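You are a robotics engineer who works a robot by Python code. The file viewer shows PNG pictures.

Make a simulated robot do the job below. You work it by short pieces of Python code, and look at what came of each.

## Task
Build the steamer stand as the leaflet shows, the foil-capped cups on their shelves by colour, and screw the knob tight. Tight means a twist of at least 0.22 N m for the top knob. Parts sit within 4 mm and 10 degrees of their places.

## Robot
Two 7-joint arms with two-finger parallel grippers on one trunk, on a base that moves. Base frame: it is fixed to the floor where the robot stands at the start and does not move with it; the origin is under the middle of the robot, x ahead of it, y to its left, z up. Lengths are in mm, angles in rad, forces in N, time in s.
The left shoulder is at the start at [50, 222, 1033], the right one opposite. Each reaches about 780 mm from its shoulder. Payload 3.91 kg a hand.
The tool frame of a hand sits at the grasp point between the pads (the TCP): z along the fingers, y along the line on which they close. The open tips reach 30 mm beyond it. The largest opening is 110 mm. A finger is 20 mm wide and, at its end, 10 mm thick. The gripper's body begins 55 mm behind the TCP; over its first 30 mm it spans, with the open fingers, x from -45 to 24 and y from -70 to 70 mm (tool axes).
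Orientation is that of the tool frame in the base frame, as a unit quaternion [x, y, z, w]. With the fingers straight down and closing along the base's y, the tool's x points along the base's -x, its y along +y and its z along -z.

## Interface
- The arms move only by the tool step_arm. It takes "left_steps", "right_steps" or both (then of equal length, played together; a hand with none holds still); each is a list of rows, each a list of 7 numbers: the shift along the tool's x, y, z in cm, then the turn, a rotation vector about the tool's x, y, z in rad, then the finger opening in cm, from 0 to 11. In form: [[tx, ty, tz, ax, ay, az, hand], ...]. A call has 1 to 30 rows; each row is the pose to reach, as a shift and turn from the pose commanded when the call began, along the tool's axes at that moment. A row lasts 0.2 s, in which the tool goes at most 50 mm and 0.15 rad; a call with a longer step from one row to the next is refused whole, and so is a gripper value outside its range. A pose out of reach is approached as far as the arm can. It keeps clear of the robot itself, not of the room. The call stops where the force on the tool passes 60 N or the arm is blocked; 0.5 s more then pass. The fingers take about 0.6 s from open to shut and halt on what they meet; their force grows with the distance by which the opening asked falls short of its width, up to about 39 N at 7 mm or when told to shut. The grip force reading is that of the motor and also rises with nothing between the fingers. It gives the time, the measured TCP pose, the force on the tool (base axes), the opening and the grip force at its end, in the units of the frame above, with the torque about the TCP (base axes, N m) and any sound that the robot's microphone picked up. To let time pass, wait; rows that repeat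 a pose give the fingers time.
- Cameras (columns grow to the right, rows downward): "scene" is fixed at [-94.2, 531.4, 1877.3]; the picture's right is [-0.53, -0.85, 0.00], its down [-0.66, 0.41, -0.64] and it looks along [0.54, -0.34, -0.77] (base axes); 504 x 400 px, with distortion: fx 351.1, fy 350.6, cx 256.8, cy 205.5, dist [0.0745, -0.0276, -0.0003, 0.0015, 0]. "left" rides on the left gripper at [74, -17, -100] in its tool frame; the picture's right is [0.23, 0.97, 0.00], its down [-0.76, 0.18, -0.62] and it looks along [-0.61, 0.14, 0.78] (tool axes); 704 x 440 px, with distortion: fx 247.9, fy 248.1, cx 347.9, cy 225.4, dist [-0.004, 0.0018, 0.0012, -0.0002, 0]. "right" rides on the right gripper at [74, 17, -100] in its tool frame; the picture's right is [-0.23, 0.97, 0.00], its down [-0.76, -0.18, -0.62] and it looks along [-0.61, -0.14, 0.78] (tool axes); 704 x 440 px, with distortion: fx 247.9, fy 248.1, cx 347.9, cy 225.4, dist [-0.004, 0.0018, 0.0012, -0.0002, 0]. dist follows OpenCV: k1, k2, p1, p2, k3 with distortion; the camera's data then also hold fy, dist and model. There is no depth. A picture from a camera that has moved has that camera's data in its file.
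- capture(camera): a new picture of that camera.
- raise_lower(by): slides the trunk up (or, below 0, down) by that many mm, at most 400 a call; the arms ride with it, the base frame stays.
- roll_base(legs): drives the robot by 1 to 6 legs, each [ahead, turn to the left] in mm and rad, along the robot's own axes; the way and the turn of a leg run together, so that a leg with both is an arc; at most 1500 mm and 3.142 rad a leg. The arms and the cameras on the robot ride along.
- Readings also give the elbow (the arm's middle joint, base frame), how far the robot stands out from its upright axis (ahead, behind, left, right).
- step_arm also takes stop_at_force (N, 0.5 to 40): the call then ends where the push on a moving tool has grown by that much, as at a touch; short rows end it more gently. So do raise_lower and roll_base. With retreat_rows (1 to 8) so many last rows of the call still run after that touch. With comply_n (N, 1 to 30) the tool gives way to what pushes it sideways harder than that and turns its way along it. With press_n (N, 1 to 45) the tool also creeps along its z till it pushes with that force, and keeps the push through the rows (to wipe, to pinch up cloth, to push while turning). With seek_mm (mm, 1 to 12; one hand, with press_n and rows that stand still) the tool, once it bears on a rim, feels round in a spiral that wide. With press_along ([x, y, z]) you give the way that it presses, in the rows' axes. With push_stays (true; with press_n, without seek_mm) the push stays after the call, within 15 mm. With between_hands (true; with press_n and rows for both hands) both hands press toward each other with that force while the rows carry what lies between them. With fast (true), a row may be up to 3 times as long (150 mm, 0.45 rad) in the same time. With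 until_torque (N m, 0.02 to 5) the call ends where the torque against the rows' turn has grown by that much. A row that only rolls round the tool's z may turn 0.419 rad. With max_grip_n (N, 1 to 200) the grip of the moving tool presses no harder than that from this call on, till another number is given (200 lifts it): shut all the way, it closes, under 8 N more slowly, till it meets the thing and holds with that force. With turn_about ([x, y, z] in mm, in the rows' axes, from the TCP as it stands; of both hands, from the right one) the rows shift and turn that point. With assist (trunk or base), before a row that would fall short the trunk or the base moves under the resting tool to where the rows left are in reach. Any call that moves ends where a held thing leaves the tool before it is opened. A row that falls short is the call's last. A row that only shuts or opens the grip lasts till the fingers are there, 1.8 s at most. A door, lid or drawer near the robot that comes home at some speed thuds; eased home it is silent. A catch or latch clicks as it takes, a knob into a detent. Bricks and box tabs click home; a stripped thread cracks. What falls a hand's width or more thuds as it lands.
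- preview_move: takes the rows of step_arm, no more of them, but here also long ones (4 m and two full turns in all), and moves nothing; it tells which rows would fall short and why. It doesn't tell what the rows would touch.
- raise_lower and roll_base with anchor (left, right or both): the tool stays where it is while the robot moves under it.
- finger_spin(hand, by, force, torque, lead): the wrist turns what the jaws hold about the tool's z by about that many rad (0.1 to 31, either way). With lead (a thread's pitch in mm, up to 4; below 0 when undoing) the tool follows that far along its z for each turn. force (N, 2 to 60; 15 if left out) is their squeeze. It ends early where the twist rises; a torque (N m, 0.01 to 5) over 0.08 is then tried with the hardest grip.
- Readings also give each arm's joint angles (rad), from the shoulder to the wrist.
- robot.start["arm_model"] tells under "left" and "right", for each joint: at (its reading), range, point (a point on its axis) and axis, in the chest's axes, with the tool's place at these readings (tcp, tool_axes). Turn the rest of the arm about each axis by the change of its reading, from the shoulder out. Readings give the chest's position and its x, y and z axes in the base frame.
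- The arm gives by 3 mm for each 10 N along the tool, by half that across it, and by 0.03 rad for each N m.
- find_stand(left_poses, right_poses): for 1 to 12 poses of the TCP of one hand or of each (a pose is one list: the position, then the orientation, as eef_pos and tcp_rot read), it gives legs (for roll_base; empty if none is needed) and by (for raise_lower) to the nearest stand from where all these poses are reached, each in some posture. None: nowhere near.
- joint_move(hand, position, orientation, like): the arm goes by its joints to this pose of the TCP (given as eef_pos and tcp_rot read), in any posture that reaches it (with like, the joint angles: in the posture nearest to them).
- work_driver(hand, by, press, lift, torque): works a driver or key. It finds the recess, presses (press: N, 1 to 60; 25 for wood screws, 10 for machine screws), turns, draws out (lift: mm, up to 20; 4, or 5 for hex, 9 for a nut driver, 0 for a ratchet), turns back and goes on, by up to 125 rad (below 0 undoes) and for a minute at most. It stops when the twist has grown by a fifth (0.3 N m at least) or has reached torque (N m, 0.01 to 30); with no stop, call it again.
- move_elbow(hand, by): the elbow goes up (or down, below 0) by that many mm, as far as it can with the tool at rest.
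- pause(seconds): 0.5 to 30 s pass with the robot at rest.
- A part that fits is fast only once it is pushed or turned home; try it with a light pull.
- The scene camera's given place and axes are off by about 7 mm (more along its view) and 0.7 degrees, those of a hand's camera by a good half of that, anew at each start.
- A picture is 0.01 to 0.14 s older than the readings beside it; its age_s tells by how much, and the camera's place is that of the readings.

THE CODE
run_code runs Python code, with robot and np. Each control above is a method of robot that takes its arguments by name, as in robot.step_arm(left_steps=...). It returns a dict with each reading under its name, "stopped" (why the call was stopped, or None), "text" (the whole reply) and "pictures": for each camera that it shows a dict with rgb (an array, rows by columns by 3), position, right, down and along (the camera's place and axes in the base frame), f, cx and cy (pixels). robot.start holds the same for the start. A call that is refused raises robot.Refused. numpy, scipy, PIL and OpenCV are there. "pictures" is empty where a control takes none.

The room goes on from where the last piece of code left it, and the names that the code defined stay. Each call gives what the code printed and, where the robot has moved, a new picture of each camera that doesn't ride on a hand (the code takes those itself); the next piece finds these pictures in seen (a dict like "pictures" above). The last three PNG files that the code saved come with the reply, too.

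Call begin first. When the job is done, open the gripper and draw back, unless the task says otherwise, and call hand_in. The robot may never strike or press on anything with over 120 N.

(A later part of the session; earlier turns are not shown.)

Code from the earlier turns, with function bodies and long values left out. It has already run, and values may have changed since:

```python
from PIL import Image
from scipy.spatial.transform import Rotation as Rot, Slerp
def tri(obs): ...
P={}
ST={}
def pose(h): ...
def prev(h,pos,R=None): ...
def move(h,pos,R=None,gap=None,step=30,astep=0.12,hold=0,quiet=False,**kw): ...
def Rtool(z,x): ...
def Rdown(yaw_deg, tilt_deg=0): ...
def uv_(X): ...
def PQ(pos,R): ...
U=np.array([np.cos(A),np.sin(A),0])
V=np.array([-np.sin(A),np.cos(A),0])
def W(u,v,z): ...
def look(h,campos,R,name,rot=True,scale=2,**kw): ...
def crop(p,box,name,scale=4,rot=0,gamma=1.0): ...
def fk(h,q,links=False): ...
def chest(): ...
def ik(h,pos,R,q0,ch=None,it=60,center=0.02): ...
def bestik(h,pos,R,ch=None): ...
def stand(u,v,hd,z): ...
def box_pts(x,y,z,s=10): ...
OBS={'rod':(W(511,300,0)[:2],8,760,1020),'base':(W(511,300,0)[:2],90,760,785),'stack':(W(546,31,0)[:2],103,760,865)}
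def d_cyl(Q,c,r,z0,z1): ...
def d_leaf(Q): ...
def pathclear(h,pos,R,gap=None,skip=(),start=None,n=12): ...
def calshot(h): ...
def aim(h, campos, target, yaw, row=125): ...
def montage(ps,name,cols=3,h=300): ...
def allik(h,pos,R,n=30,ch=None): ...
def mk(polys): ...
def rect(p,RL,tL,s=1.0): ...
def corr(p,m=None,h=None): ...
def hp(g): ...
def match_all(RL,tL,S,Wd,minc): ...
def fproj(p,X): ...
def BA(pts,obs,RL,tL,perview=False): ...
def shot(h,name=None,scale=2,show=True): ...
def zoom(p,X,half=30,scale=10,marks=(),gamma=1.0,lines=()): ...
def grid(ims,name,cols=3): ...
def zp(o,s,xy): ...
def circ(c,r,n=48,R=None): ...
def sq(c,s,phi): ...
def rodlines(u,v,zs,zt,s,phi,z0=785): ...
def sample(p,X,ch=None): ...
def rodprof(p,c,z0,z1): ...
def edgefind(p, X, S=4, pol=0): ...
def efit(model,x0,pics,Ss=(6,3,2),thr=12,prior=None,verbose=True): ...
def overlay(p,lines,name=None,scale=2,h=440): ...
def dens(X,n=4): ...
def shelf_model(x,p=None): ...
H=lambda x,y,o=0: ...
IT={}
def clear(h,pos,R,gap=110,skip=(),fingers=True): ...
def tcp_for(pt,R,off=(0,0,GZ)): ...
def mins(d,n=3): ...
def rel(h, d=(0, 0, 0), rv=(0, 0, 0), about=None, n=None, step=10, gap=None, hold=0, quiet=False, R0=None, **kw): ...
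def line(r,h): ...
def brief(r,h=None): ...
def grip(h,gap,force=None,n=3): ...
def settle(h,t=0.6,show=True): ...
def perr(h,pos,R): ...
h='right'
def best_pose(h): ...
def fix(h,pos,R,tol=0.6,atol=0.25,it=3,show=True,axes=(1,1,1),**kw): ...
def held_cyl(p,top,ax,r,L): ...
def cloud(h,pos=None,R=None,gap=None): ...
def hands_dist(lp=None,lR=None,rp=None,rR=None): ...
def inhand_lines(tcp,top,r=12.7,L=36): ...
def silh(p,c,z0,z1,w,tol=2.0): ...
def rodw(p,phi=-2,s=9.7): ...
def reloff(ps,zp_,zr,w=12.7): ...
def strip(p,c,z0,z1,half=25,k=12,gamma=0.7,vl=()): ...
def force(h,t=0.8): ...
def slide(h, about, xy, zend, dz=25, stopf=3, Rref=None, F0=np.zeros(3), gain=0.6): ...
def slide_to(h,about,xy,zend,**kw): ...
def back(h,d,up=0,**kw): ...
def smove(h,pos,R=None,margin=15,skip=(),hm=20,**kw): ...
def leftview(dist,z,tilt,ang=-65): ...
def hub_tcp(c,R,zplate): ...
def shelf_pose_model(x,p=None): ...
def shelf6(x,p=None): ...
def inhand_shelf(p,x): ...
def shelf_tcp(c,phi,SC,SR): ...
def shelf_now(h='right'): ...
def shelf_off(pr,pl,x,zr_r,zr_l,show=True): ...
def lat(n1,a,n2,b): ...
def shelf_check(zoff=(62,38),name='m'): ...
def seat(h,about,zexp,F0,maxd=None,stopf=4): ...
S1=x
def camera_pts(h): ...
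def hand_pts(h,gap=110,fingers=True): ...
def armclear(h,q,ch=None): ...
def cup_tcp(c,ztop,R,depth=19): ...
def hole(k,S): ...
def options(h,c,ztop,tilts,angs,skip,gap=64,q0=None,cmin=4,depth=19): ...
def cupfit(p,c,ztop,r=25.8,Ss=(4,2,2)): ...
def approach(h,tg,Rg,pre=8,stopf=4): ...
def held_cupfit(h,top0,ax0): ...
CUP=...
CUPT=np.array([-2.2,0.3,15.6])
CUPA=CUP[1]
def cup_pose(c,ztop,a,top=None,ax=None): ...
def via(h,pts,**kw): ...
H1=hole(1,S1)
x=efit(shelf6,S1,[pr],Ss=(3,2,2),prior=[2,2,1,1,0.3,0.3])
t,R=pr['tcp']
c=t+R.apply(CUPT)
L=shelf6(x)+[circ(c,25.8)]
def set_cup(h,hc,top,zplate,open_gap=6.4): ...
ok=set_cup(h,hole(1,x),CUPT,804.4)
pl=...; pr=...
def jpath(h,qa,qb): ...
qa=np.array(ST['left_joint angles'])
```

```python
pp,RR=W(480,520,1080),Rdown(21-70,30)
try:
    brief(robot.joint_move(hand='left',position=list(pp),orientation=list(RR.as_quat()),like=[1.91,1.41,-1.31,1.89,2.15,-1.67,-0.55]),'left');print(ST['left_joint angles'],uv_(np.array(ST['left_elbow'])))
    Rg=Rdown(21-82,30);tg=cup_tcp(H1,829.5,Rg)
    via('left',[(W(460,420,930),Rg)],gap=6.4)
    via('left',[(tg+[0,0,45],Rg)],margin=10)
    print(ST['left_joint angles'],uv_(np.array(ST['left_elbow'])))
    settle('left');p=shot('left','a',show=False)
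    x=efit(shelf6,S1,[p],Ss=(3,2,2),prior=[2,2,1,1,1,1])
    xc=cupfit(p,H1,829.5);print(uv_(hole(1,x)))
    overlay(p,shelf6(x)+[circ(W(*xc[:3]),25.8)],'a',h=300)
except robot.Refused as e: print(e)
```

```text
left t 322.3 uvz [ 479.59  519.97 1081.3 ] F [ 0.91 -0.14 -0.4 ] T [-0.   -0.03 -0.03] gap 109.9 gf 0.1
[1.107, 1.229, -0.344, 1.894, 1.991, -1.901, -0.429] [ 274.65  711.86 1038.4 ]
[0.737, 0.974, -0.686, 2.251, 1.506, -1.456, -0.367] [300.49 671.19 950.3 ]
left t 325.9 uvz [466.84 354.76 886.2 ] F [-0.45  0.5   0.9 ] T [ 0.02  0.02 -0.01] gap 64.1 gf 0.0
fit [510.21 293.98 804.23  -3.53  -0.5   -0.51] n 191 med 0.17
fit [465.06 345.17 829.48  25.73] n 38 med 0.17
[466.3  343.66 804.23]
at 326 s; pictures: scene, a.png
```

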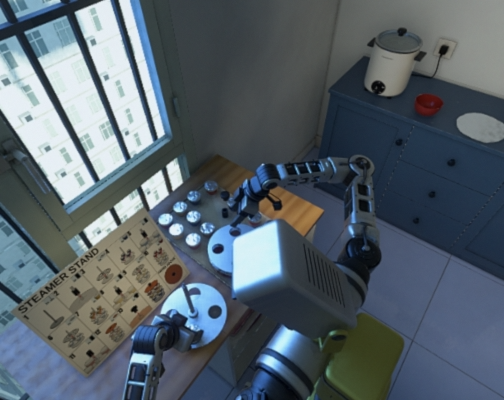

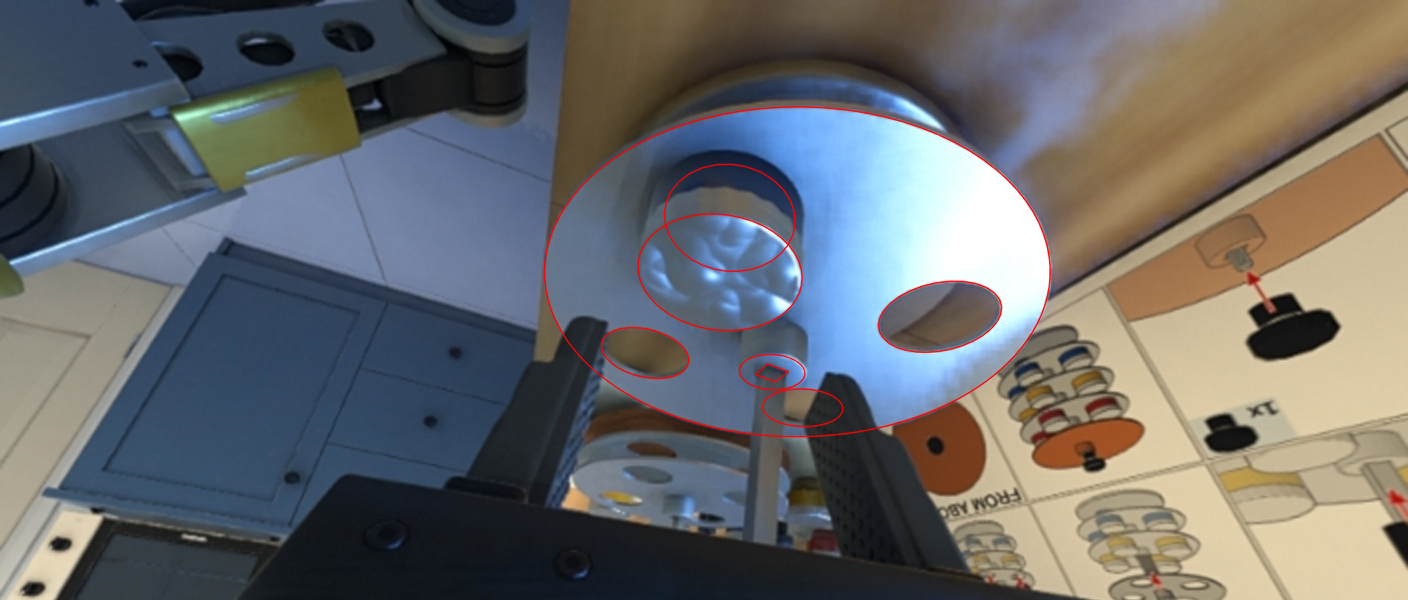

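```python
hl='left'
cc=W((xc[0]+466.3)/2,(xc[1]+343.7)/2,829.3)
tg=cup_tcp(cc,829.3,Rg)
if approach(hl,tg,Rg):
    pg,Rg_=best_pose(hl)
    grip(hl,0,force=10,n=7)
    LT=Rg_.inv().apply(cc-pg);LT[1]=0;LA=Rg_.inv().apply([0,0,1.]);print(LT,LA)
    r=rel(hl,[0,0,42],step=5,stop_at_force=5);del OBS['k1']
    H0=hole(0,S1)
    via(hl,[cup_pose(W(510,375,0),875,-92,LT,LA),cup_pose(H0,870,-103,LT,LA)],margin=10)
    settle(hl);p=shot(hl,'a',show=False)
    x=efit(shelf6,S1,[p],Ss=(3,2,2),prior=[2,2,1,1,1,1])
    t,R=p['tcp'];c=t+R.apply(LT);print(uv_(c),uv_(hole(0,x)),ST['left_joint angles'],uv_(np.array(ST['left_elbow'])))
    overlay(p,shelf6(x)+[circ(c,25.8)],'a',h=300)
    grid([strip(p,c,790,890,half=40,k=7,vl=(-25.8,-22.1,22.1,25.8))],'b',1)
```

```text
approach err [-0.07 -0.57 -0.07] [ 0.09 -0.28 -0.02]
left t 332.5 uvz [464.47 352.78 840.9 ] F [0.46 0.36 0.7 ] T [-0.   -0.01  0.01] gap 50.3 gf 11.7
[-1.37  0.   14.54] [-0.5   0.01 -0.87]
left t 334.7 uvz [464.41 353.45 883.  ] F [-0.12 -0.6  -0.6 ] T [ 0.05 -0.04 -0.01] gap 50.3 gf 11.6
left t 337.2 uvz [562.41 347.   883.3 ] F [-0.01  0.54  0.1 ] T [ 0.02  0.02 -0.03] gap 50.4 gf 11.3
fit [510.71 294.26 804.4   -2.85  -0.     0.01] n 137 med 0.15
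[560.15 338.1  870.73] [559.87 338.76 804.4 ] [0.962, 0.691, -0.791, 1.71, 1.571, -1.656, -0.927] [371.27 612.53 947.4 ]
at 337 s; pictures: scene, a.png, b.png
```

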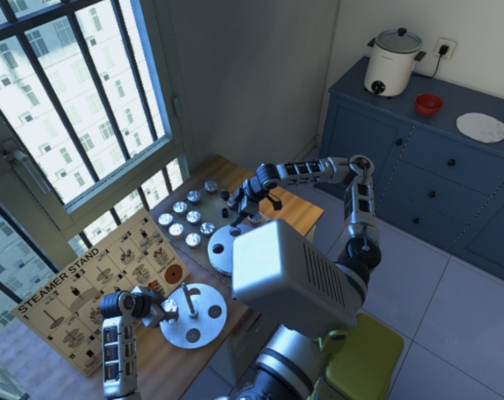

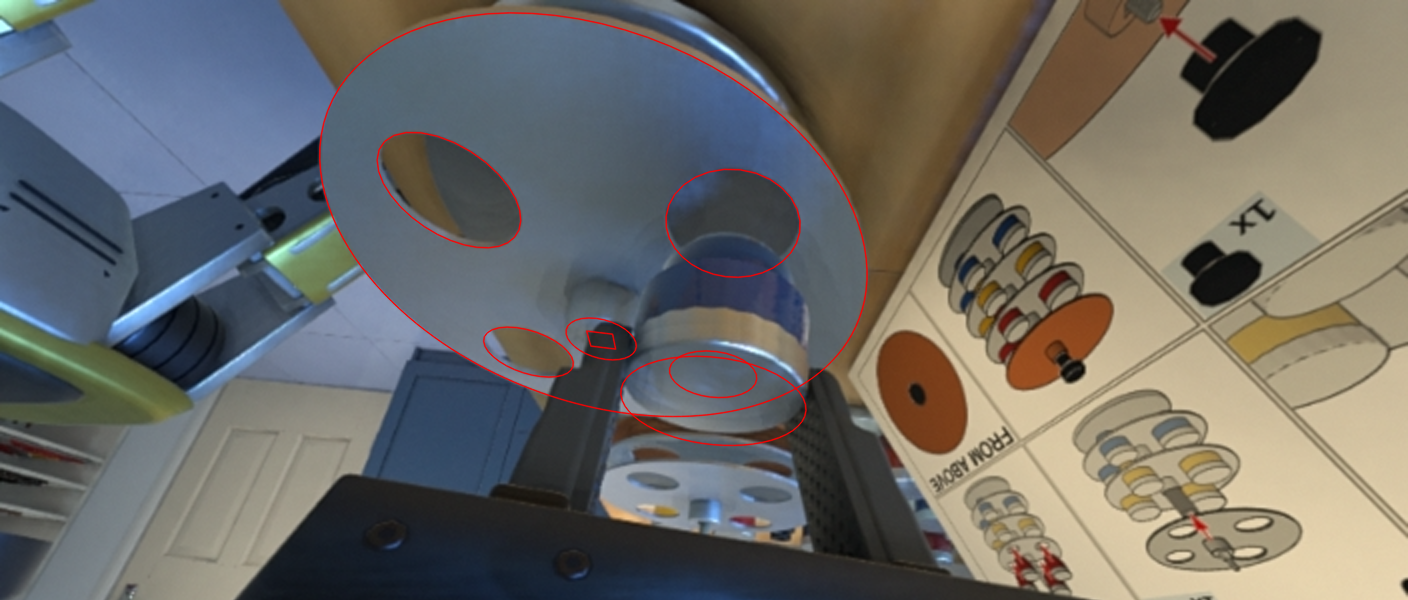

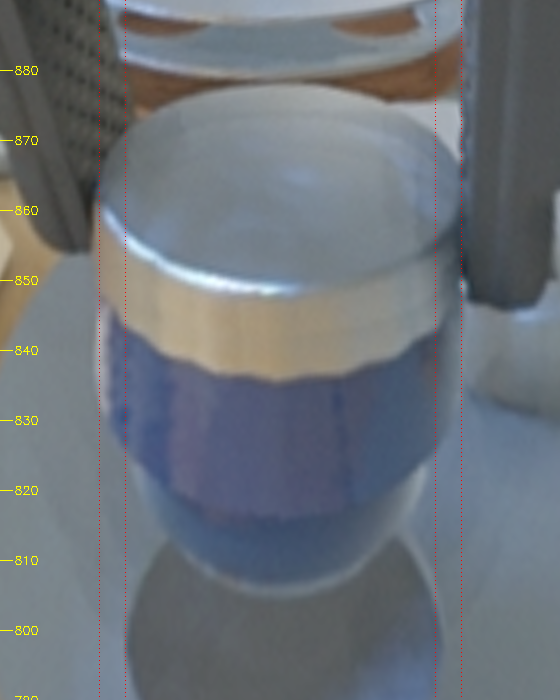

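```python
def held_fit(h,top0,ax0,Ss=(8,4,2,2)):
    p=shot(h);t,R=p['tcp'];p['mask']=np.full((440,704),255,np.uint8)
    Ra=R*Rot.align_vectors([ax0],[[0,0,1]])[0];f=np.cross([0,1.,0],ax0);f/=np.linalg.norm(f)
    top=lambda x:np.array(top0)+x[0]*np.array(ax0)+x[1]*np.array([0,1.,0])+x[2]*f
    def model(x,p=None): return [circ(t+R.apply(top(x)),25.6,64,R=Ra)]
    best=None
    for z0 in (0,-3,-6):
        x=efit(model,[z0,0,0],[p],Ss=(3,2,2),thr=10,prior=[4,1,0.3],verbose=False)
        e,n,st=edgefind(p,model(x)[0],1.5);sc=np.minimum(st,40).mean()
        if best is None or sc>best[0]: best=(sc,x)
    x=best[1];print('held fit',x,round(best[0],1))
    return p,top(x),model(x)
p,LT2,L=held_fit(hl,LT,LA)
grid([zoom(p,(352,180),70,6,lines=L)],'a',1)
```

```text
held fit [-5.3   0.34  2.36] 27.8
at 337 s; pictures: a.png
```

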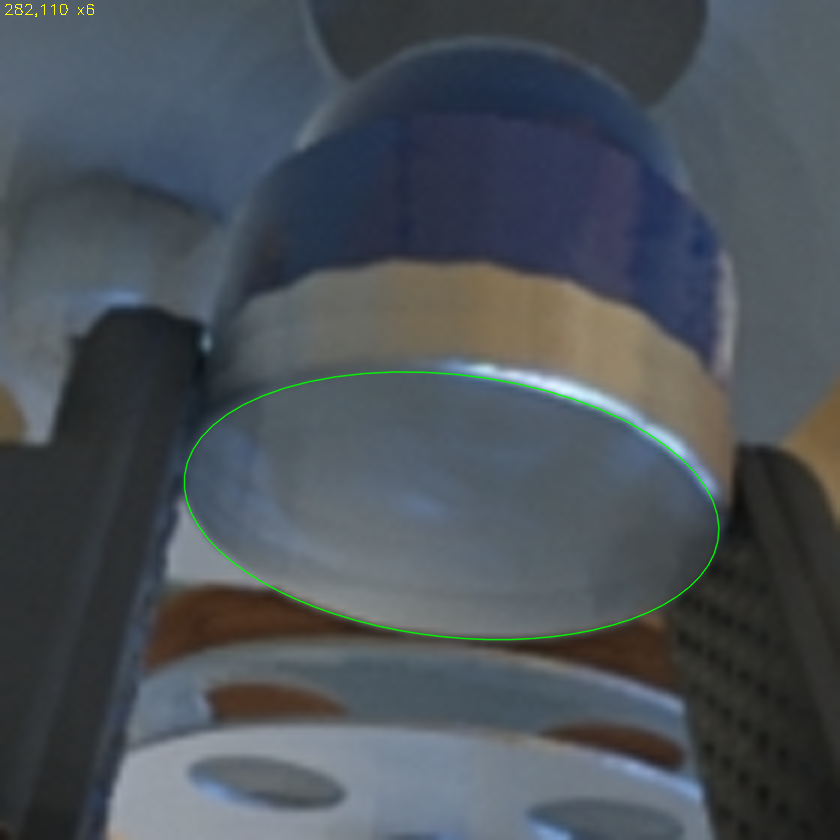

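```python
LT2=LT-4.3*LA
ok=set_cup(hl,hole(0,x),LT2,803.3)
if ok:
    back(hl,45,up=15)
    settle(hl);p=shot(hl,'a',show=False)
    x=efit(shelf6,S1,[p],Ss=(3,2,2),prior=[2,2,1,1,1,1]);xc=cupfit(p,H0,829.5);print(uv_(hole(0,x)))
    overlay(p,shelf6(x)[:1]+[circ(W(*xc[:3]),25.8)],'a',h=300)
    OBS['k0']=(H0[:2],26,790,831)
    leftview(360,900,50,ang=-85)
    print(ST['left_joint angles'])
    q=P['sd0'];X,e=tri([(P['sd0'],H(1003,297)),(P['st2'],H(1237,178))]);print('counter?',uv_(X),e)
```

```text
cup err [-0.66  0.95 20.11] F [ 0.42  0.8  -1.5 ]
left t 341.9 uvz [560.68 348.09 846.3 ] F [-0.75  0.29 -0.2 ] T [ 0.03  0.04 -0.01] gap 50.4 gf 10.6
  > stopped in row 12 (left hand): the force on the tool changed by as much as was asked; the commanded pose now lies on the row's line, as far along as the tool got
  cup err [-0.81  1.44 -0.3 ] F [-0.4   0.37 -0.1 ]
left t 343.4 uvz [560.68 348.09 846.4 ] F [ 0.9  -0.45  0.3 ] T [ 0.05 -0.02  0.01] gap 64.4 gf 0.2
left t 344.6 uvz [566.91 370.44 901.6 ] F [-0.7  0.7  0.1] T [-0.01 -0.02  0.01] gap 64.4 gf 0.1
left t 345.2 uvz [567.02 370.18 901.1 ] F [-0.75 -0.57  0.6 ] T [-0.02  0.02  0.  ] gap 64.4 gf 0.1
fit [511.11 293.99 805.27  -2.08  -2.16   2.35] n 179 med 0.18
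fit [560.94 342.94 829.48  25.33] n 27 med 0.4
[559.66 339.13 805.27]
left hand radial clearance 207.95193709280332 [0.295, 1.354, -0.311, 1.733, 2.203, -1.342, -1.344] [ 208.08  724.56 1010.2 ]
[0.295, 1.354, -0.311, 1.733, 2.203, -1.342, -1.344]
counter? [489.09 759.49 742.2 ] [29.8, 29.8]
at 347 s; pictures: scene, a.png
```

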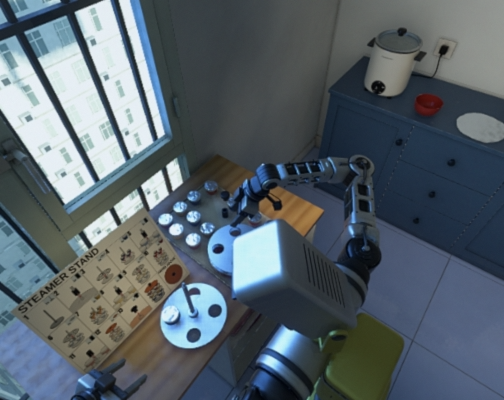

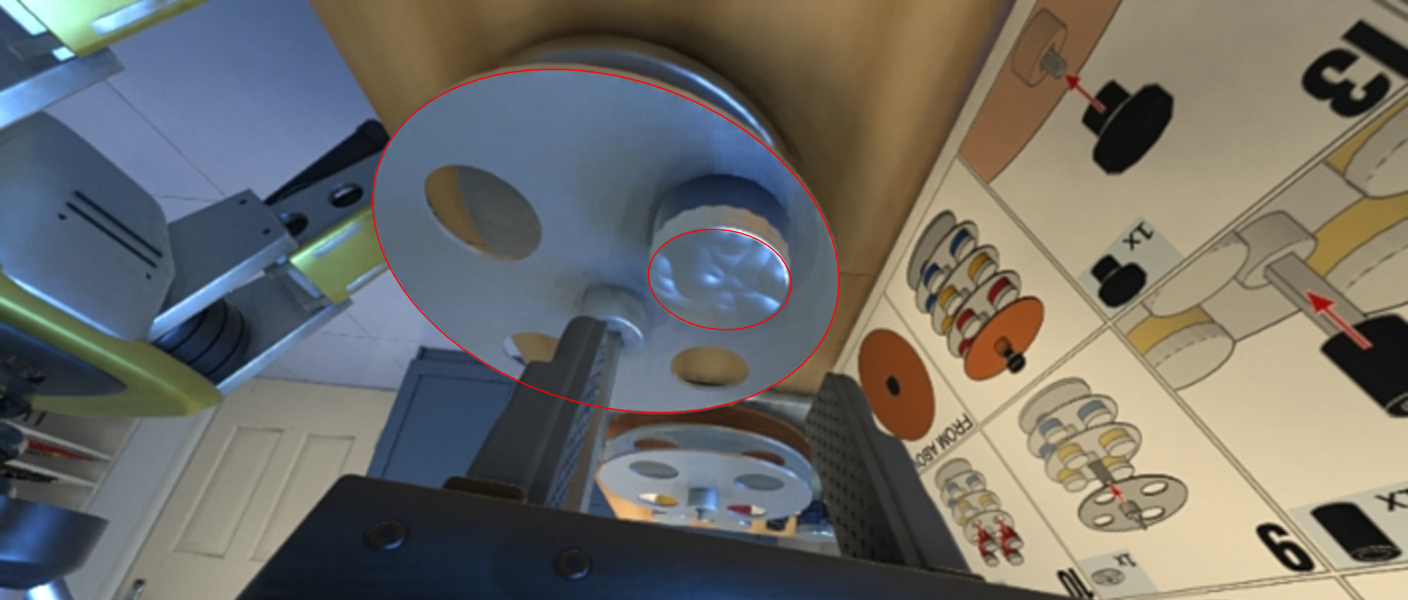

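```python
def hole6(k,x):
    c=W(*x[:3]);Rt=Rot.from_rotvec(np.radians(x[4])*U+np.radians(x[5])*V);return c+Rt.apply(hole(k,x)-c)
def pick_cup(key,a,tilt,gap=6.3,depth=19,hover=45):
    global CUPT,CUPA
    h='right';Rg=Rdown(21+a,tilt);c=W(*IT[key][:2],796.3);tg=cup_tcp(c,796.3,Rg,depth)
    print('clear',mins(clear(h,tg,Rg,gap*10,skip=[key])))
    via(h,[(tg+[0,0,110],Rg)],gap=gap);via(h,[(tg+[0,0,hover],Rg)],margin=8)
    settle(h,0.5,False);p=shot(h)
    x=cupfit(p,c,796.3);d=W(*x[:3])-c
    if np.linalg.norm(d)>4: overlay(p,[circ(W(*x[:3]),x[3])],'a',h=300);raise RuntimeError('cup not where expected')
    c=c+d*0.7;tg=cup_tcp(c,796.3,Rg,depth)
    if not approach(h,tg,Rg): shot(h,'a');raise RuntimeError('approach')
    pg,Rg_=best_pose(h)
    grip(h,0,force=12,n=7)
    if not 48<ST[h+'_finger_gap']<53: shot(h,'a');raise RuntimeError('gap')
    CUPT=Rg_.inv().apply(c-pg);CUPT[1]=0.2;CUPA=Rg_.inv().apply([0,0,1.])
    rel(h,[0,0,75],step=8,quiet=True);del OBS[key]
    settle(h,0.5,False);p=shot(h);t,R=p['tcp']
    return zoom(p,(358,170),70,4,lines=[circ(t+R.apply(CUPT),25.6)])
def view_shelf(h,Sx,prior=[2,2,1,1.5,2,2]):
    settle(h,0.5,False);p=shot(h);x=efit(shelf6,Sx,[p],Ss=(6,3,2,2),prior=prior);return p,x
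def place_cup(k,a,Sx,key,h='right'):
    z=Sx[2];Hc=hole(k,Sx);d=W(np.cos(np.radians(a)),np.sin(np.radians(a)),0)
    if k==1: pts=[cup_pose(W(440,190,0),z+125,15),cup_pose(W(420,343,0),z+105,0)]
    elif k==2: pts=[cup_pose(Hc-d*50,z+110,a)]
    else: pts=[cup_pose(Hc-d*50,z+110,a)]
    via(h,[cup_pose(W(620,40,0),max(950,z+110),a if k==2 else (a+35)/2)]+pts+[cup_pose(Hc,z+70,a)],margin=8)
    p,x=view_shelf(h,Sx);Hc=hole6(k,x);t,R=p['tcp'];c=t+R.apply(CUPT);print('cup',uv_(c),'hole',uv_(Hc))
    im=overlay(p,shelf6(x)[:5]+[circ(c,25.6)],h=260,scale=1)
    if np.linalg.norm((c-Hc)[:2])>5: Image.fromarray(im).save('a.png');raise RuntimeError('hole offset')
    if not set_cup(h,Hc,CUPT,min(Hc[2],z)-1.0): shot(h,'a');raise RuntimeError('not seated')
    OBS[key]=(Hc[:2],26,z-15,z+27)
    back(h,45,up=15,quiet=True)
    p,x=view_shelf(h,[*Sx[:4],0,0])
    return np.vstack([im,overlay(p,shelf6(x)[:1],h=260,scale=1)]),x
z1=pick_cup('c8',35,30)
Image.fromarray(z1).save('a.png')
```

```text
clear [(17.6, 'c9'), (17.8, 'c7'), (19.9, 'c11')]
fit [778.24   8.81 796.33  25.92] n 52 med 0.15
approach err [1.09 0.02 0.2 ] [-0.01 -0.24  0.21]
right t 357.8 uvz [771.79   2.59 807.9 ] F [-0.34  0.24  0.4 ] T [-0.01 -0.02 -0.03] gap 50.5 gf 11.1
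at 361 s; pictures: scene, a.png
```

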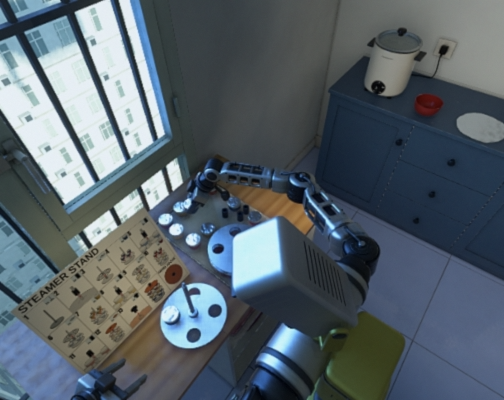

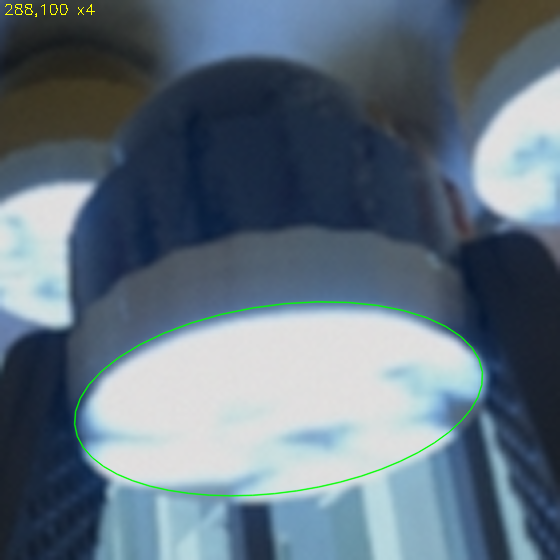

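```python
S1=np.array([510.8,294.3,804.5,-2.8,0,0])
im,x=place_cup(2,45,np.array([510.8,294.3,805,-2.3,-2.1,2.3]),'k2')
Image.fromarray(im).save('a.png')
```

```text
fit [510.86 294.3  804.84  -1.91  -2.19   2.36] n 174 med 0.15
cup [464.07 248.79 877.37] hole [462.53 249.08 808.56]
  cup err [-2.32  0.15 18.41] F [-1.12  0.43 -1.2 ]
  cup err [-0.46 -0.51 -1.28] F [ 1.02  0.14 -1.7 ]
right t 372.3 uvz [456.95 242.77 840.6 ] F [-0.06  0.13  0.  ] T [ 0.02 -0.02  0.03] gap 63.7 gf 0.0
fit [510.65 293.67 803.8   -1.91   0.04   0.07] n 179 med 0.14
at 374 s; pictures: scene, a.png
```

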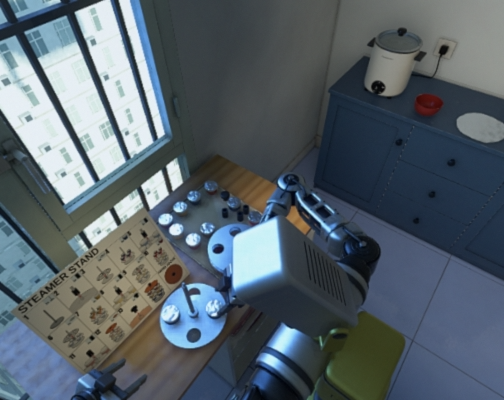

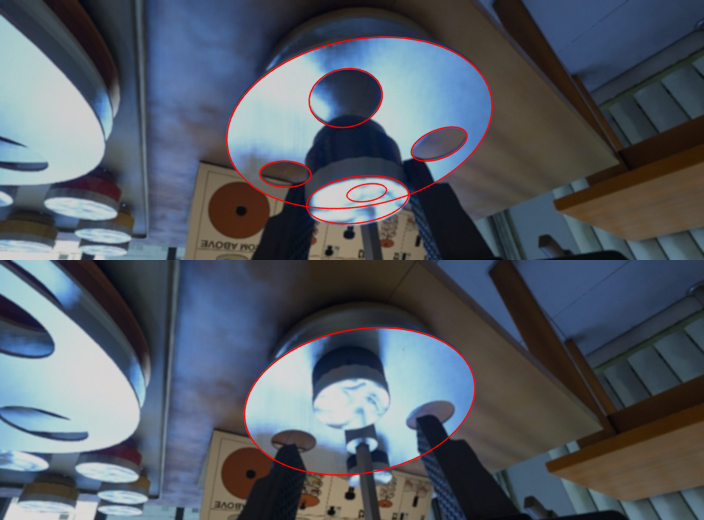

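```python
S1=np.array([510.7,294.1,804.3,-1.9,0,0])
for k,tl in (('c3',(20,30)),('c6',(35,40,45))):
    print(k)
    o=options('right',W(*IT[k][:3]),796.3,tl,range(-60,76,5),[k],gap=61,depth=17,cmin=4)
    for q in sorted(o,key=lambda q:-q[2][0])[:8]: print('  ',q)
```

```text
c3
   (20, 35, (8.2, 'sp2'), 0.87, (148.0, 'c3'), 1.16)
   (30, 35, (7.7, 'sp2'), 1.06, (134.0, 'c2'), 1.26)
   (20, -40, (6.4, 'sp3'), 0.7, (139.0, 'stack'), 1.28)
   (30, 40, (6.3, 'sp2'), 1.01, (137.0, 'c2'), 1.21)
   (20, 40, (6.2, 'sp2'), 0.85, (148.0, 'c3'), 1.12)
   (30, -40, (6.0, 'sp3'), 0.7, (119.0, 'stack'), 1.43)
   (20, -45, (5.5, 'sp1'), 0.67, (139.0, 'stack'), 1.26)
   (30, 45, (5.4, 'sp2'), 0.96, (139.0, 'c2'), 1.15)
c6
   (35, 10, (7.0, 'c9'), 0.33, (122.0, 'c3'), 0.37)
   (40, 10, (7.0, 'c9'), 0.55, (110.0, 'c3'), 0.59)
   (45, 10, (7.0, 'c9'), 0.68, (97.0, 'c3'), 0.72)
   (40, 25, (6.3, 'c9'), 0.1, (108.0, 'c3'), 0.14)
   (35, 15, (6.0, 'c9'), 0.16, (121.0, 'c3'), 0.19)
   (40, 15, (6.0, 'c9'), 0.49, (109.0, 'c3'), 0.52)
   (45, 15, (5.9, 'c9'), 0.62, (96.0, 'c3'), 0.66)
   (35, 5, (5.8, 'c9'), 0.4, (124.0, 'c3'), 0.44)
at 374 s; pictures: none, as the robot has not moved
```

```python
z1=pick_cup('c3',35,30,gap=6.1,depth=17)
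Image.fromarray(z1).save('b.png')
im,x=place_cup(1,0,S1,'k1')
Image.fromarray(im).save('a.png')
via(h,[(W(410,330,930),Rdown(21,30)),(W(430,180,950),Rdown(21+25,30)),(W(600,0,960),Rdown(21+25,35))],margin=10)
```

```text
clear [(7.7, 'sp2'), (7.7, 'sp3'), (10.7, 'knob')]
fit [ 696.21 -139.51  796.29   25.74] n 52 med 0.21
approach err [ 0.29  0.15 -0.64] [-0.05  0.04  0.02]
right t 385.9 uvz [ 689.81 -145.68  809.1 ] F [-0.42 -0.27 -0.6 ] T [0.01 0.05 0.  ] gap 50.3 gf 11.2
fit [511.08 294.35 803.92  -2.01  -0.03  -0.11] n 131 med 0.17
cup [465.09 343.89 872.24] hole [465.87 342.84 803.81]
  cup err [-0.68 -0.29 20.65] F [-0.21  0.29 -1.4 ]
right t 400.0 uvz [456.73 342.36 852.5 ] F [ 0.69 -1.55  0.4 ] T [-0.08 -0.06  0.  ] gap 50.3 gf 11.1
  > stopped in row 8 (right hand): the force on the tool changed by as much as was asked; the commanded pose now lies on the row's line, as far along as the tool got
  cup err [-0.08  0.1   9.62] F [ 1.93 -1.38  0.2 ]
right t 401.8 uvz [455.47 343.27 850.6 ] F [ 1.21 -1.32  0.4 ] T [-0.1  -0.08 -0.04] gap 50.3 gf 11.3
  > stopped in row 3 (right hand): the force on the tool changed by as much as was asked; the commanded pose now lies on the row's line, as far along as the tool got
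  cup err [-0.16  0.44  7.69] F [ 1.24 -2.08  0.9 ]
right t 403.4 uvz [455.45 343.5  850.1 ] F [-0.05 -0.41 -1.3 ] T [-0.01  0.03  0.01] gap 50.3 gf 11.0
  > stopped in row 3 (right hand): the force on the tool changed by as much as was asked; the commanded pose now lies on the row's line, as far along as the tool got
  cup err [0.02 0.26 7.67] F [ 0.7  -1.23 -1.3 ]
Traceback (most recent call last):
  File "code70", line 4, in <module>
    im,x=place_cup(1,0,S1,'k1')
         ~~~~~~~~~^^^^^^^^^^^^^
  File "code67", line 32, in place_cup
    if not set_cup(h,Hc,CUPT,min(Hc[2],z)-1.0): shot(h,'a');raise RuntimeError('not seated')
                                                            ^^^^^^^^^^^^^^^^^^^^^^^^^^^^^^^^
RuntimeError: not seated
at 406 s; pictures: scene, b.png, a.png
```

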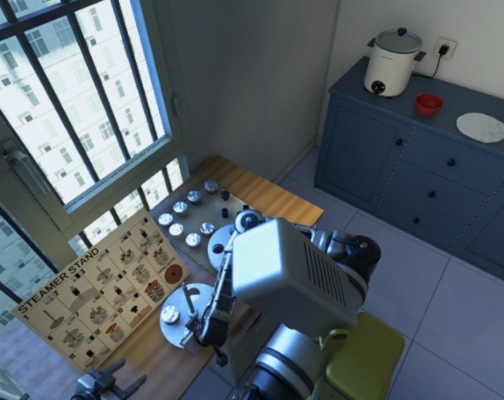

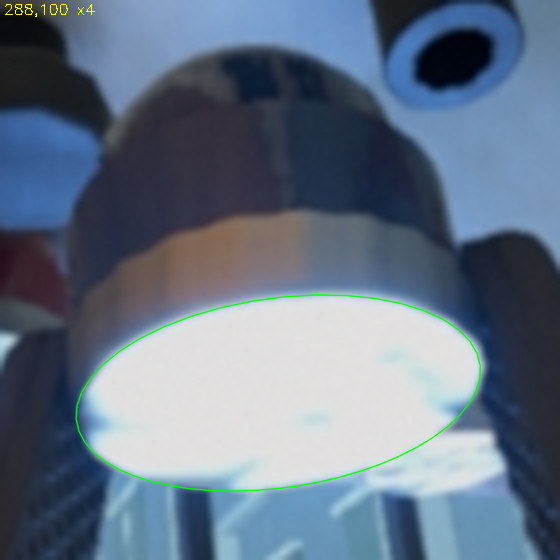

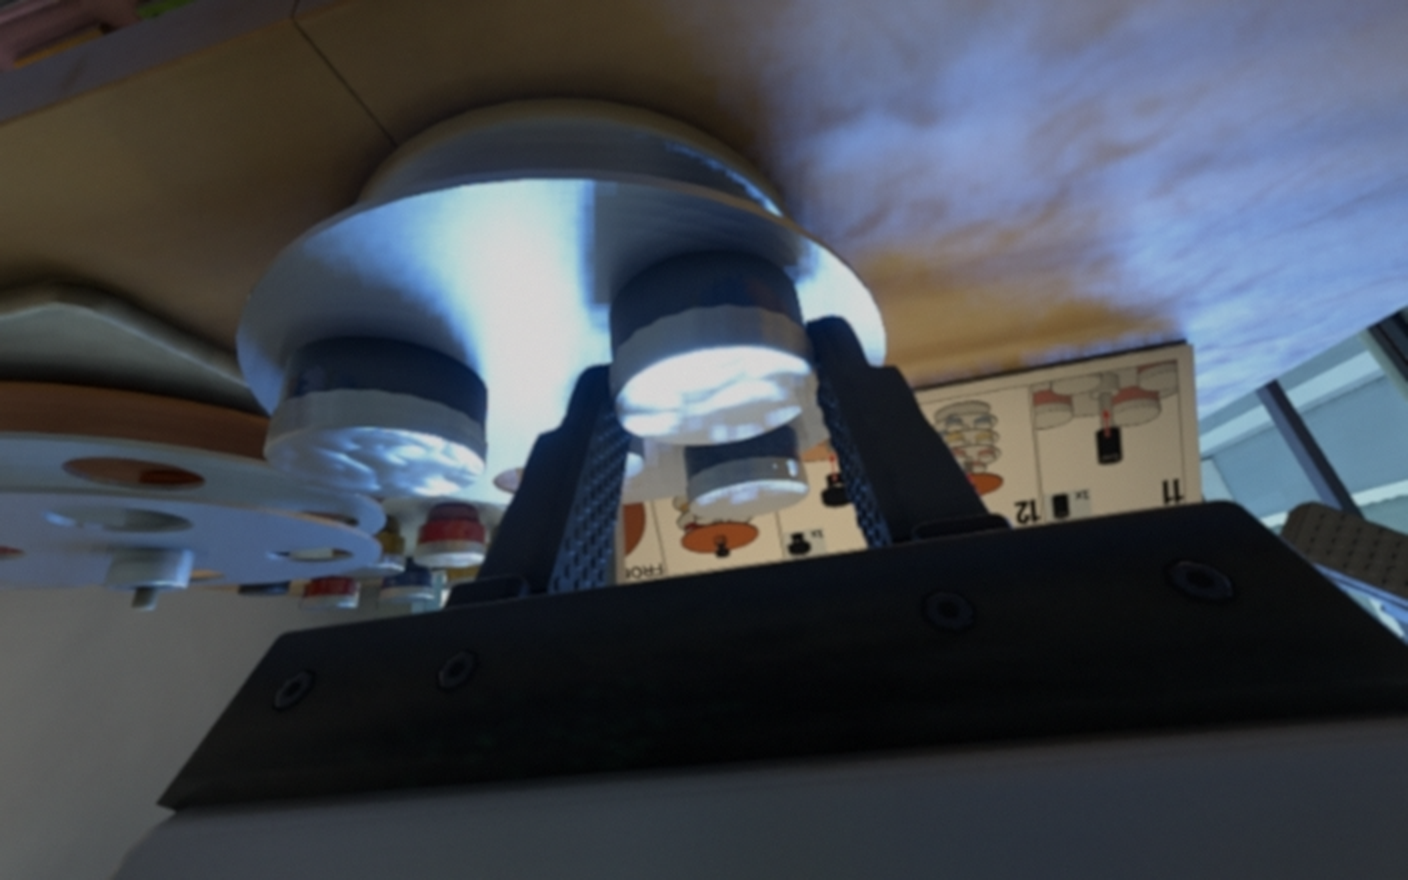

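```python
pl=shot('left');a1=strip(pl,H1,770,860,half=40,k=7,vl=(-25.8,25.8))
F,T=force(h,1.5);print(uv_(F))
rel(h,W(1.2,-1.4,3),step=2,stop_at_force=4)
r=rel(h,[0,0,-10],step=1.5,stop_at_force=3);settle(h,1)
pp,RR=best_pose(h);print(uv_(pp+RR.apply(CUPT)))
pl=shot('left');a2=strip(pl,H1,770,860,half=40,k=7,vl=(-25.8,25.8))
grid([a1,a2],'b',2);shot(h,'a')
```

```text
[-0.03 -0.63  0.9 ]
right t 408.4 uvz [458.22 341.79 844.5 ] F [-0.83  0.64 -1.6 ] T [-0.01  0.05  0.01] gap 50.3 gf 11.0
right t 409.8 uvz [456.69 341.42 841.9 ] F [-0.37  0.14  0.4 ] T [-0.04  0.    0.  ] gap 50.3 gf 10.5
  > stopped in row 4 (right hand): the force on the tool changed by as much as was asked; the commanded pose now lies on the row's line, as far along as the tool got
right t 410.8 uvz [456.69 341.42 841.9 ] F [ 0.19 -0.07  0.9 ] T [-0.05 -0.04 -0.01] gap 50.3 gf 10.7
[466.32 341.01 828.77]
at 411 s; pictures: scene, b.png, a.png
```

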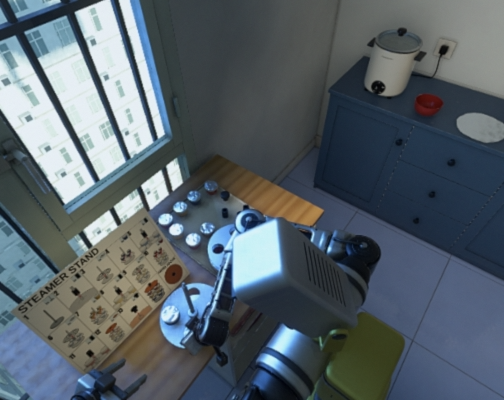

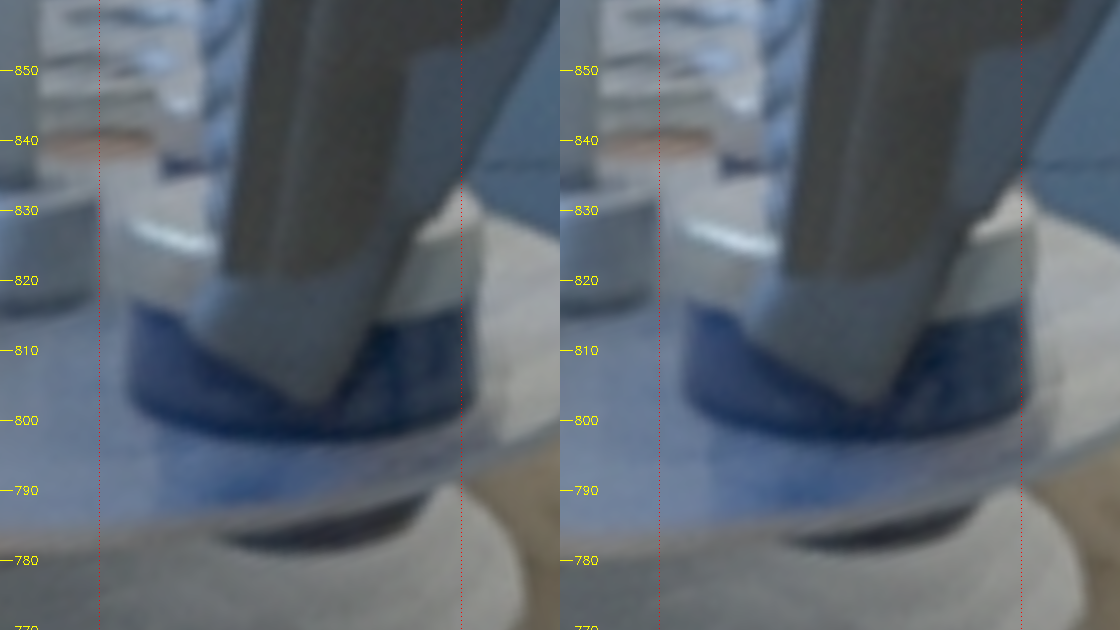

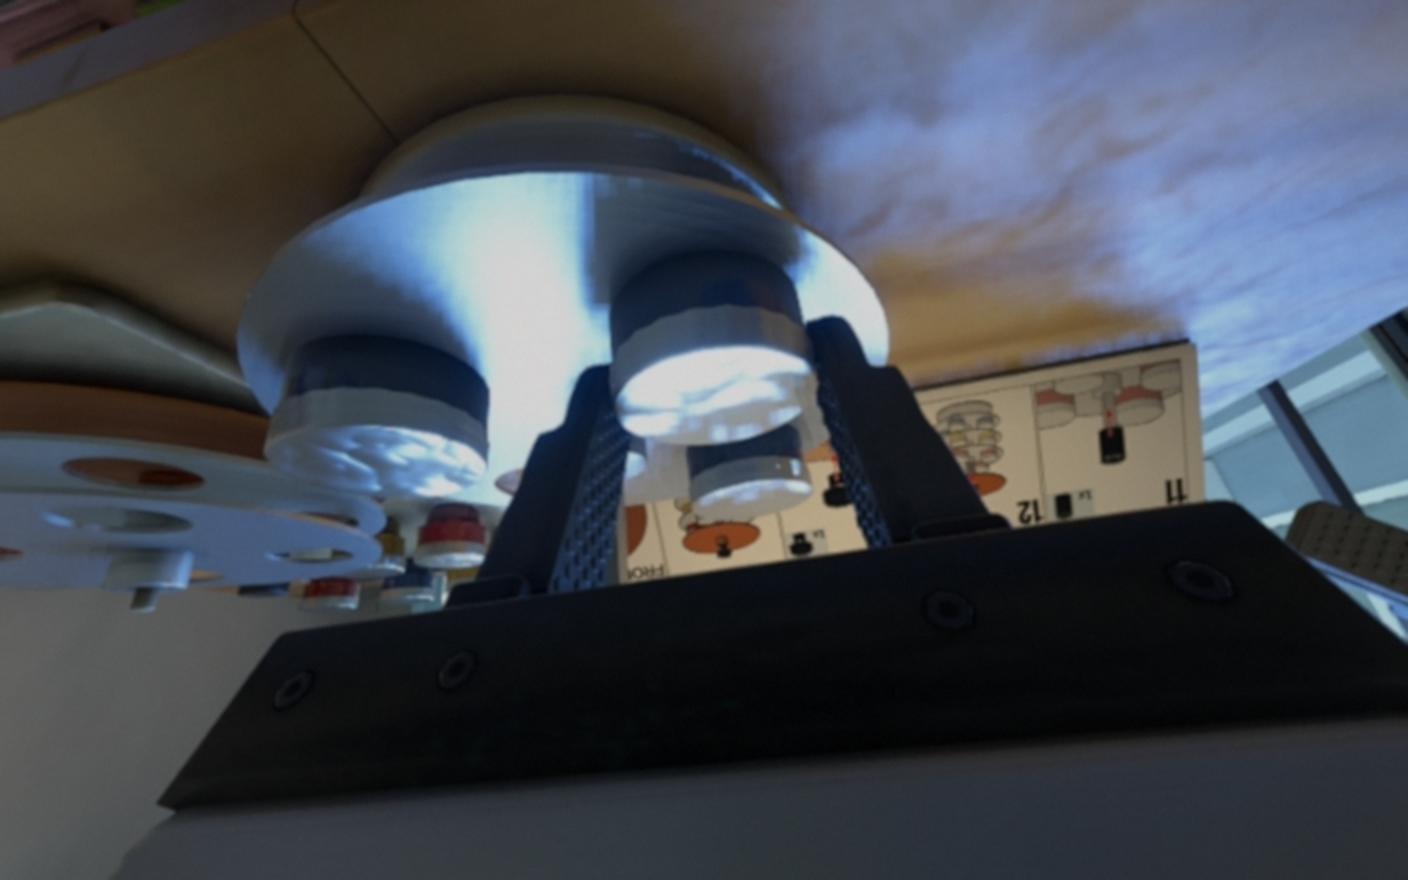

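```python
def set_cup(h,hc,top,zplate,open_gap=6.4):
    pp,RR=best_pose(h);c=pp+RR.apply(top);hc=np.array([hc[0],hc[1],zplate+27])
    rel(h,hc+[0,0,20]-c,step=6,stop_at_force=4,quiet=True,R0=RR);settle(h,0.6,False)
    for i in range(6):
        pp,RR=best_pose(h);c=pp+RR.apply(top);e=hc-c;F=np.array(ST[h+'_contact_force'])
        print('  cup err',uv_(-e),'F',uv_(F))
        if i>0 and -e[2]<2.0: break
        if i==5: return False
        if i>0 and np.linalg.norm(F[:2])>1.0:
            d=np.r_[F[:2]*0.4,0];hc=hc+d;e=d+[0,0,e[2]]
        else: e=e*[0.6,0.6,1]
        rel(h,e+[0,0,-2],step=2,stop_at_force=3.5,quiet=True,R0=RR);settle(h,0.8,False)
    grip(h,open_gap,n=4);return True
grip(h,6.4,n=4);OBS['k1']=(H1[:2],26,790,831);back(h,45,up=15,quiet=True)
p,x=view_shelf(h,S1);overlay(p,shelf6(x)[:1],'a',h=260,scale=1)
via(h,[(W(410,330,930),Rdown(21,30)),(W(430,180,950),Rdown(21+25,30)),(W(600,0,960),Rdown(21+20,38))],margin=10)
z1=pick_cup('c6',10,42,gap=6.1,depth=18)
Image.fromarray(z1).save('b.png')
```

```text
right t 411.9 uvz [456.69 341.42 841.9 ] F [-0.64 -0.83  0.3 ] T [0.01 0.01 0.01] gap 63.6 gf 0.0
fit [511.33 295.46 804.14   2.25  -0.84  -0.82] n 153 med 0.22
clear [(7.0, 'c9'), (7.5, 'c4'), (16.6, 'sp3')]
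fit [847.77 -69.98 796.29  25.76] n 52 med 0.16
approach err [-1.13 -0.63  0.9 ] [ 0.01 -0.03 -0.  ]
right t 429.6 uvz [835.02 -72.67 807.2 ] F [-0.78 -0.35 -0.1 ] T [0.01 0.02 0.03] gap 50.2 gf 10.6
right t 432.9 uvz [834.31 -71.44 882.5 ] F [-0.07 -0.19  0.4 ] T [-0.01 -0.01  0.01] gap 29.5 gf 0.0
  > stopped in row 10 (right hand): the held thing left the tool; the commanded pose is now the measured one
at 434 s; pictures: scene, a.png, b.png
```

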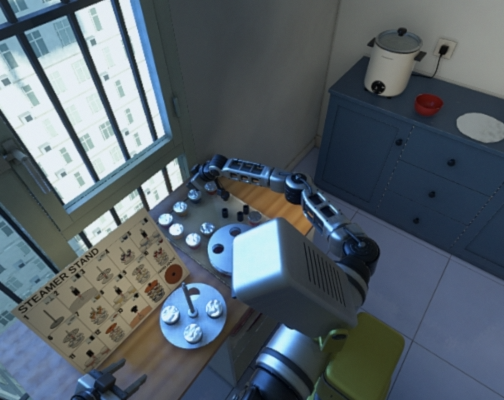

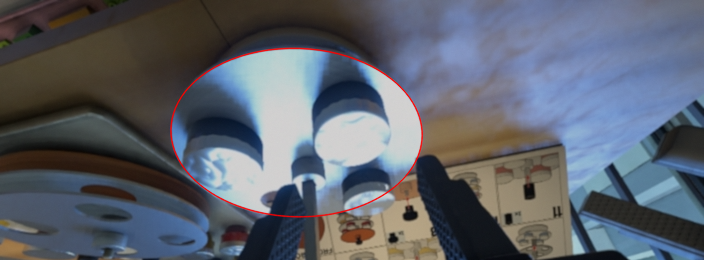

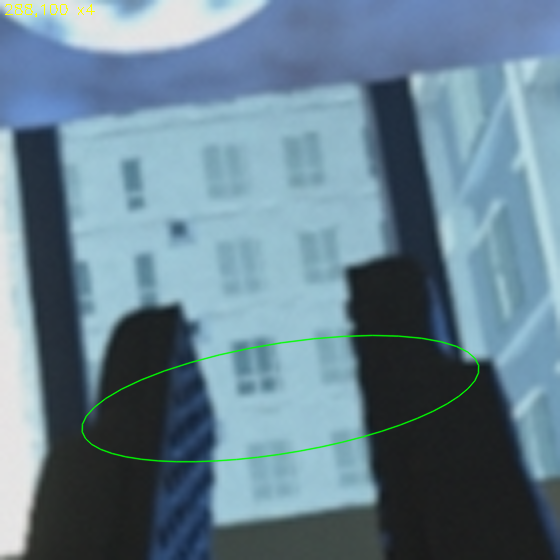

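```python
print(ST['text'])
grip(h,9,n=3)
p=shot(h,'a',show=False)
overlay(p,[circ(W(*IT[k][:2],796.3),25.8) for k in ('c6','c4','c9')],'a',h=300)
```

```text
time_s: 433.6
left_eef_pos: [281.5, 677.2, 891.2]
left_tcp_rot: [0.481, 0.768, -0.224, 0.358]
left_contact_force: [-0.6, -0.9, -0.2]
left_mean force: [-0.1, 0.18, -0.01]
left_wrist_torque: [0.03, 0.0, 0.02]
left_finger_gap: 64.4
left_grasp_force: 0.0
left_joint angles: [0.288, 1.346, -0.311, 1.728, 2.197, -1.342, -1.349]
left_elbow: [-64.1, 748.5, 1010.5]
right_eef_pos: [804.5, 232.3, 882.5]
right_tcp_rot: [-0.25, 0.9, 0.094, 0.343]
right_contact_force: [-0.2, -1.1, -0.2]
right_mean force: [-0.12, -0.22, -0.16]
right_wrist_torque: [0.02, -0.01, -0.02]
right_finger_gap: 20.2
right_grasp_force: 0.0
right_joint angles: [1.468, 0.529, -1.546, 0.791, 1.449, -0.764, 0.115]
right_elbow: [452.1, 16.0, 1050.3]
trunk travel left (down, up): [-318.0, 164.0]
robot x, y, heading: [34.0, 242.1, 0.357]
stands out: [752.0, 293.0, 571.0, 411.0]
chest position: [31.1, 239.2, 1075.8]
chest axes: [[0.9367, 0.35, 0.0], [-0.35, 0.9367, 0.0], [0.0, 0.0, 1.0]]
stops so far: 1
right t 435.9 uvz [834.31 -71.44 882.5 ] F [0.7 0.7 0.2] T [-0.01  0.04 -0.03] gap 90.1 gf 0.0
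at 436 s; pictures: scene, a.png
```

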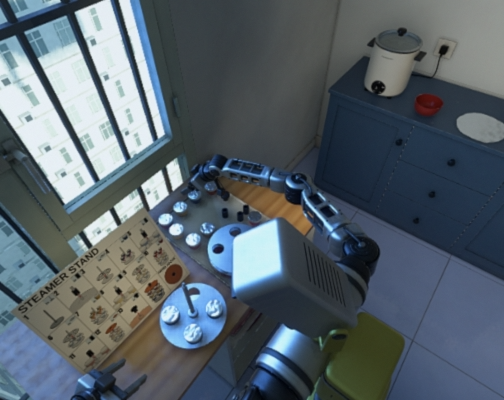

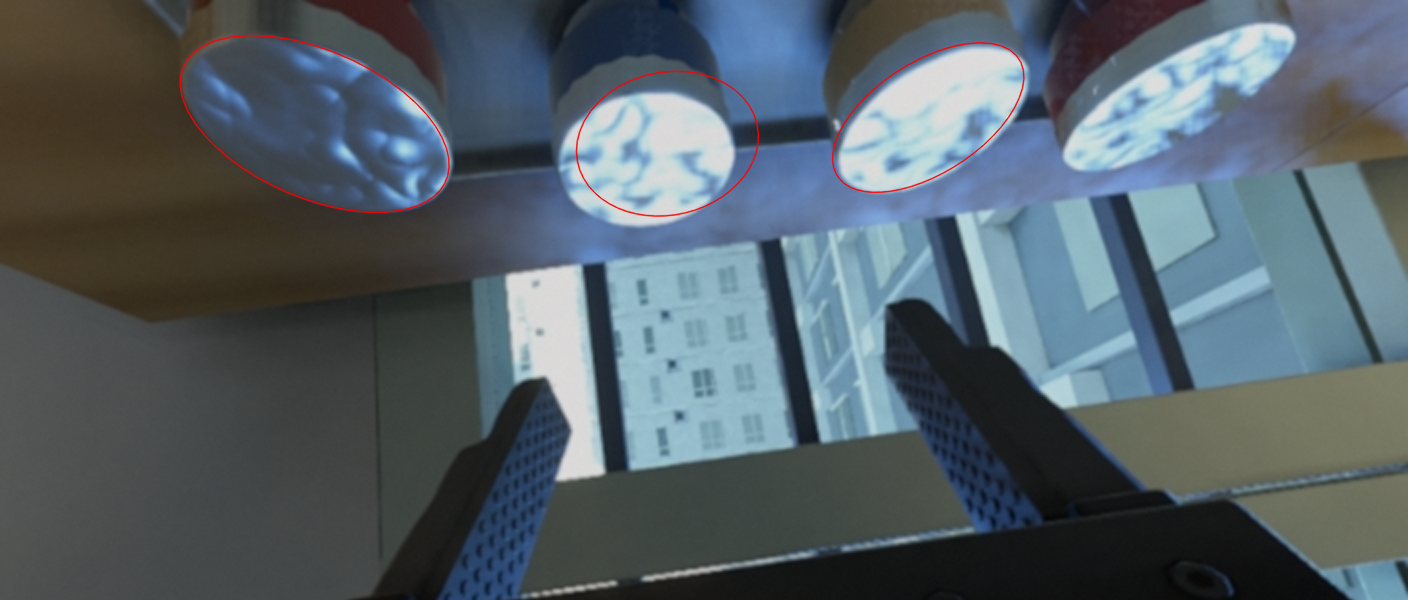

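```python
x=efit(lambda x,p:[circ(W(*x[:3]),x[3],48)],[855,-77,796.3,25.8],[p],Ss=(6,3,2),thr=10,prior=[6,6,0.15,0.15])
IT['c6'][:2]=x[:2];OBS['c6']=(W(*x[:3])[:2],26,750,796.5)
via(h,[(W(720,-60,980),Rdown(21+10,35)),(W(600,-80,1000),Rdown(21+10,30))])
via('left',[(W(490,540,1000),Rdown(21-80,40))])
brief(robot.roll_base(legs=[[0,0.27]]))
print(ST['robot x, y, heading'],uv_(chest()[0]),ST['stands out'])
```

```text
fit [851.56 -76.85 796.27  25.59] n 52 med 0.24
left t 441.9 uvz [ 389.63  627.98 1000.4 ] F [0.11 0.28 0.5 ] T [ 0.01 -0.01 -0.01] gap 64.4 gf 0.0
right t 441.9 uvz [660.19  62.35 998.9 ] F [-0.53  0.85 -0.5 ] T [ 0.01 -0.04  0.01] gap 90.1 gf 0.1
[30.3, 237.8, 0.63] [ 115.59  212.38 1082.2 ] [519.0, 293.0, 577.0, 553.0]
at 442 s; pictures: scene
```

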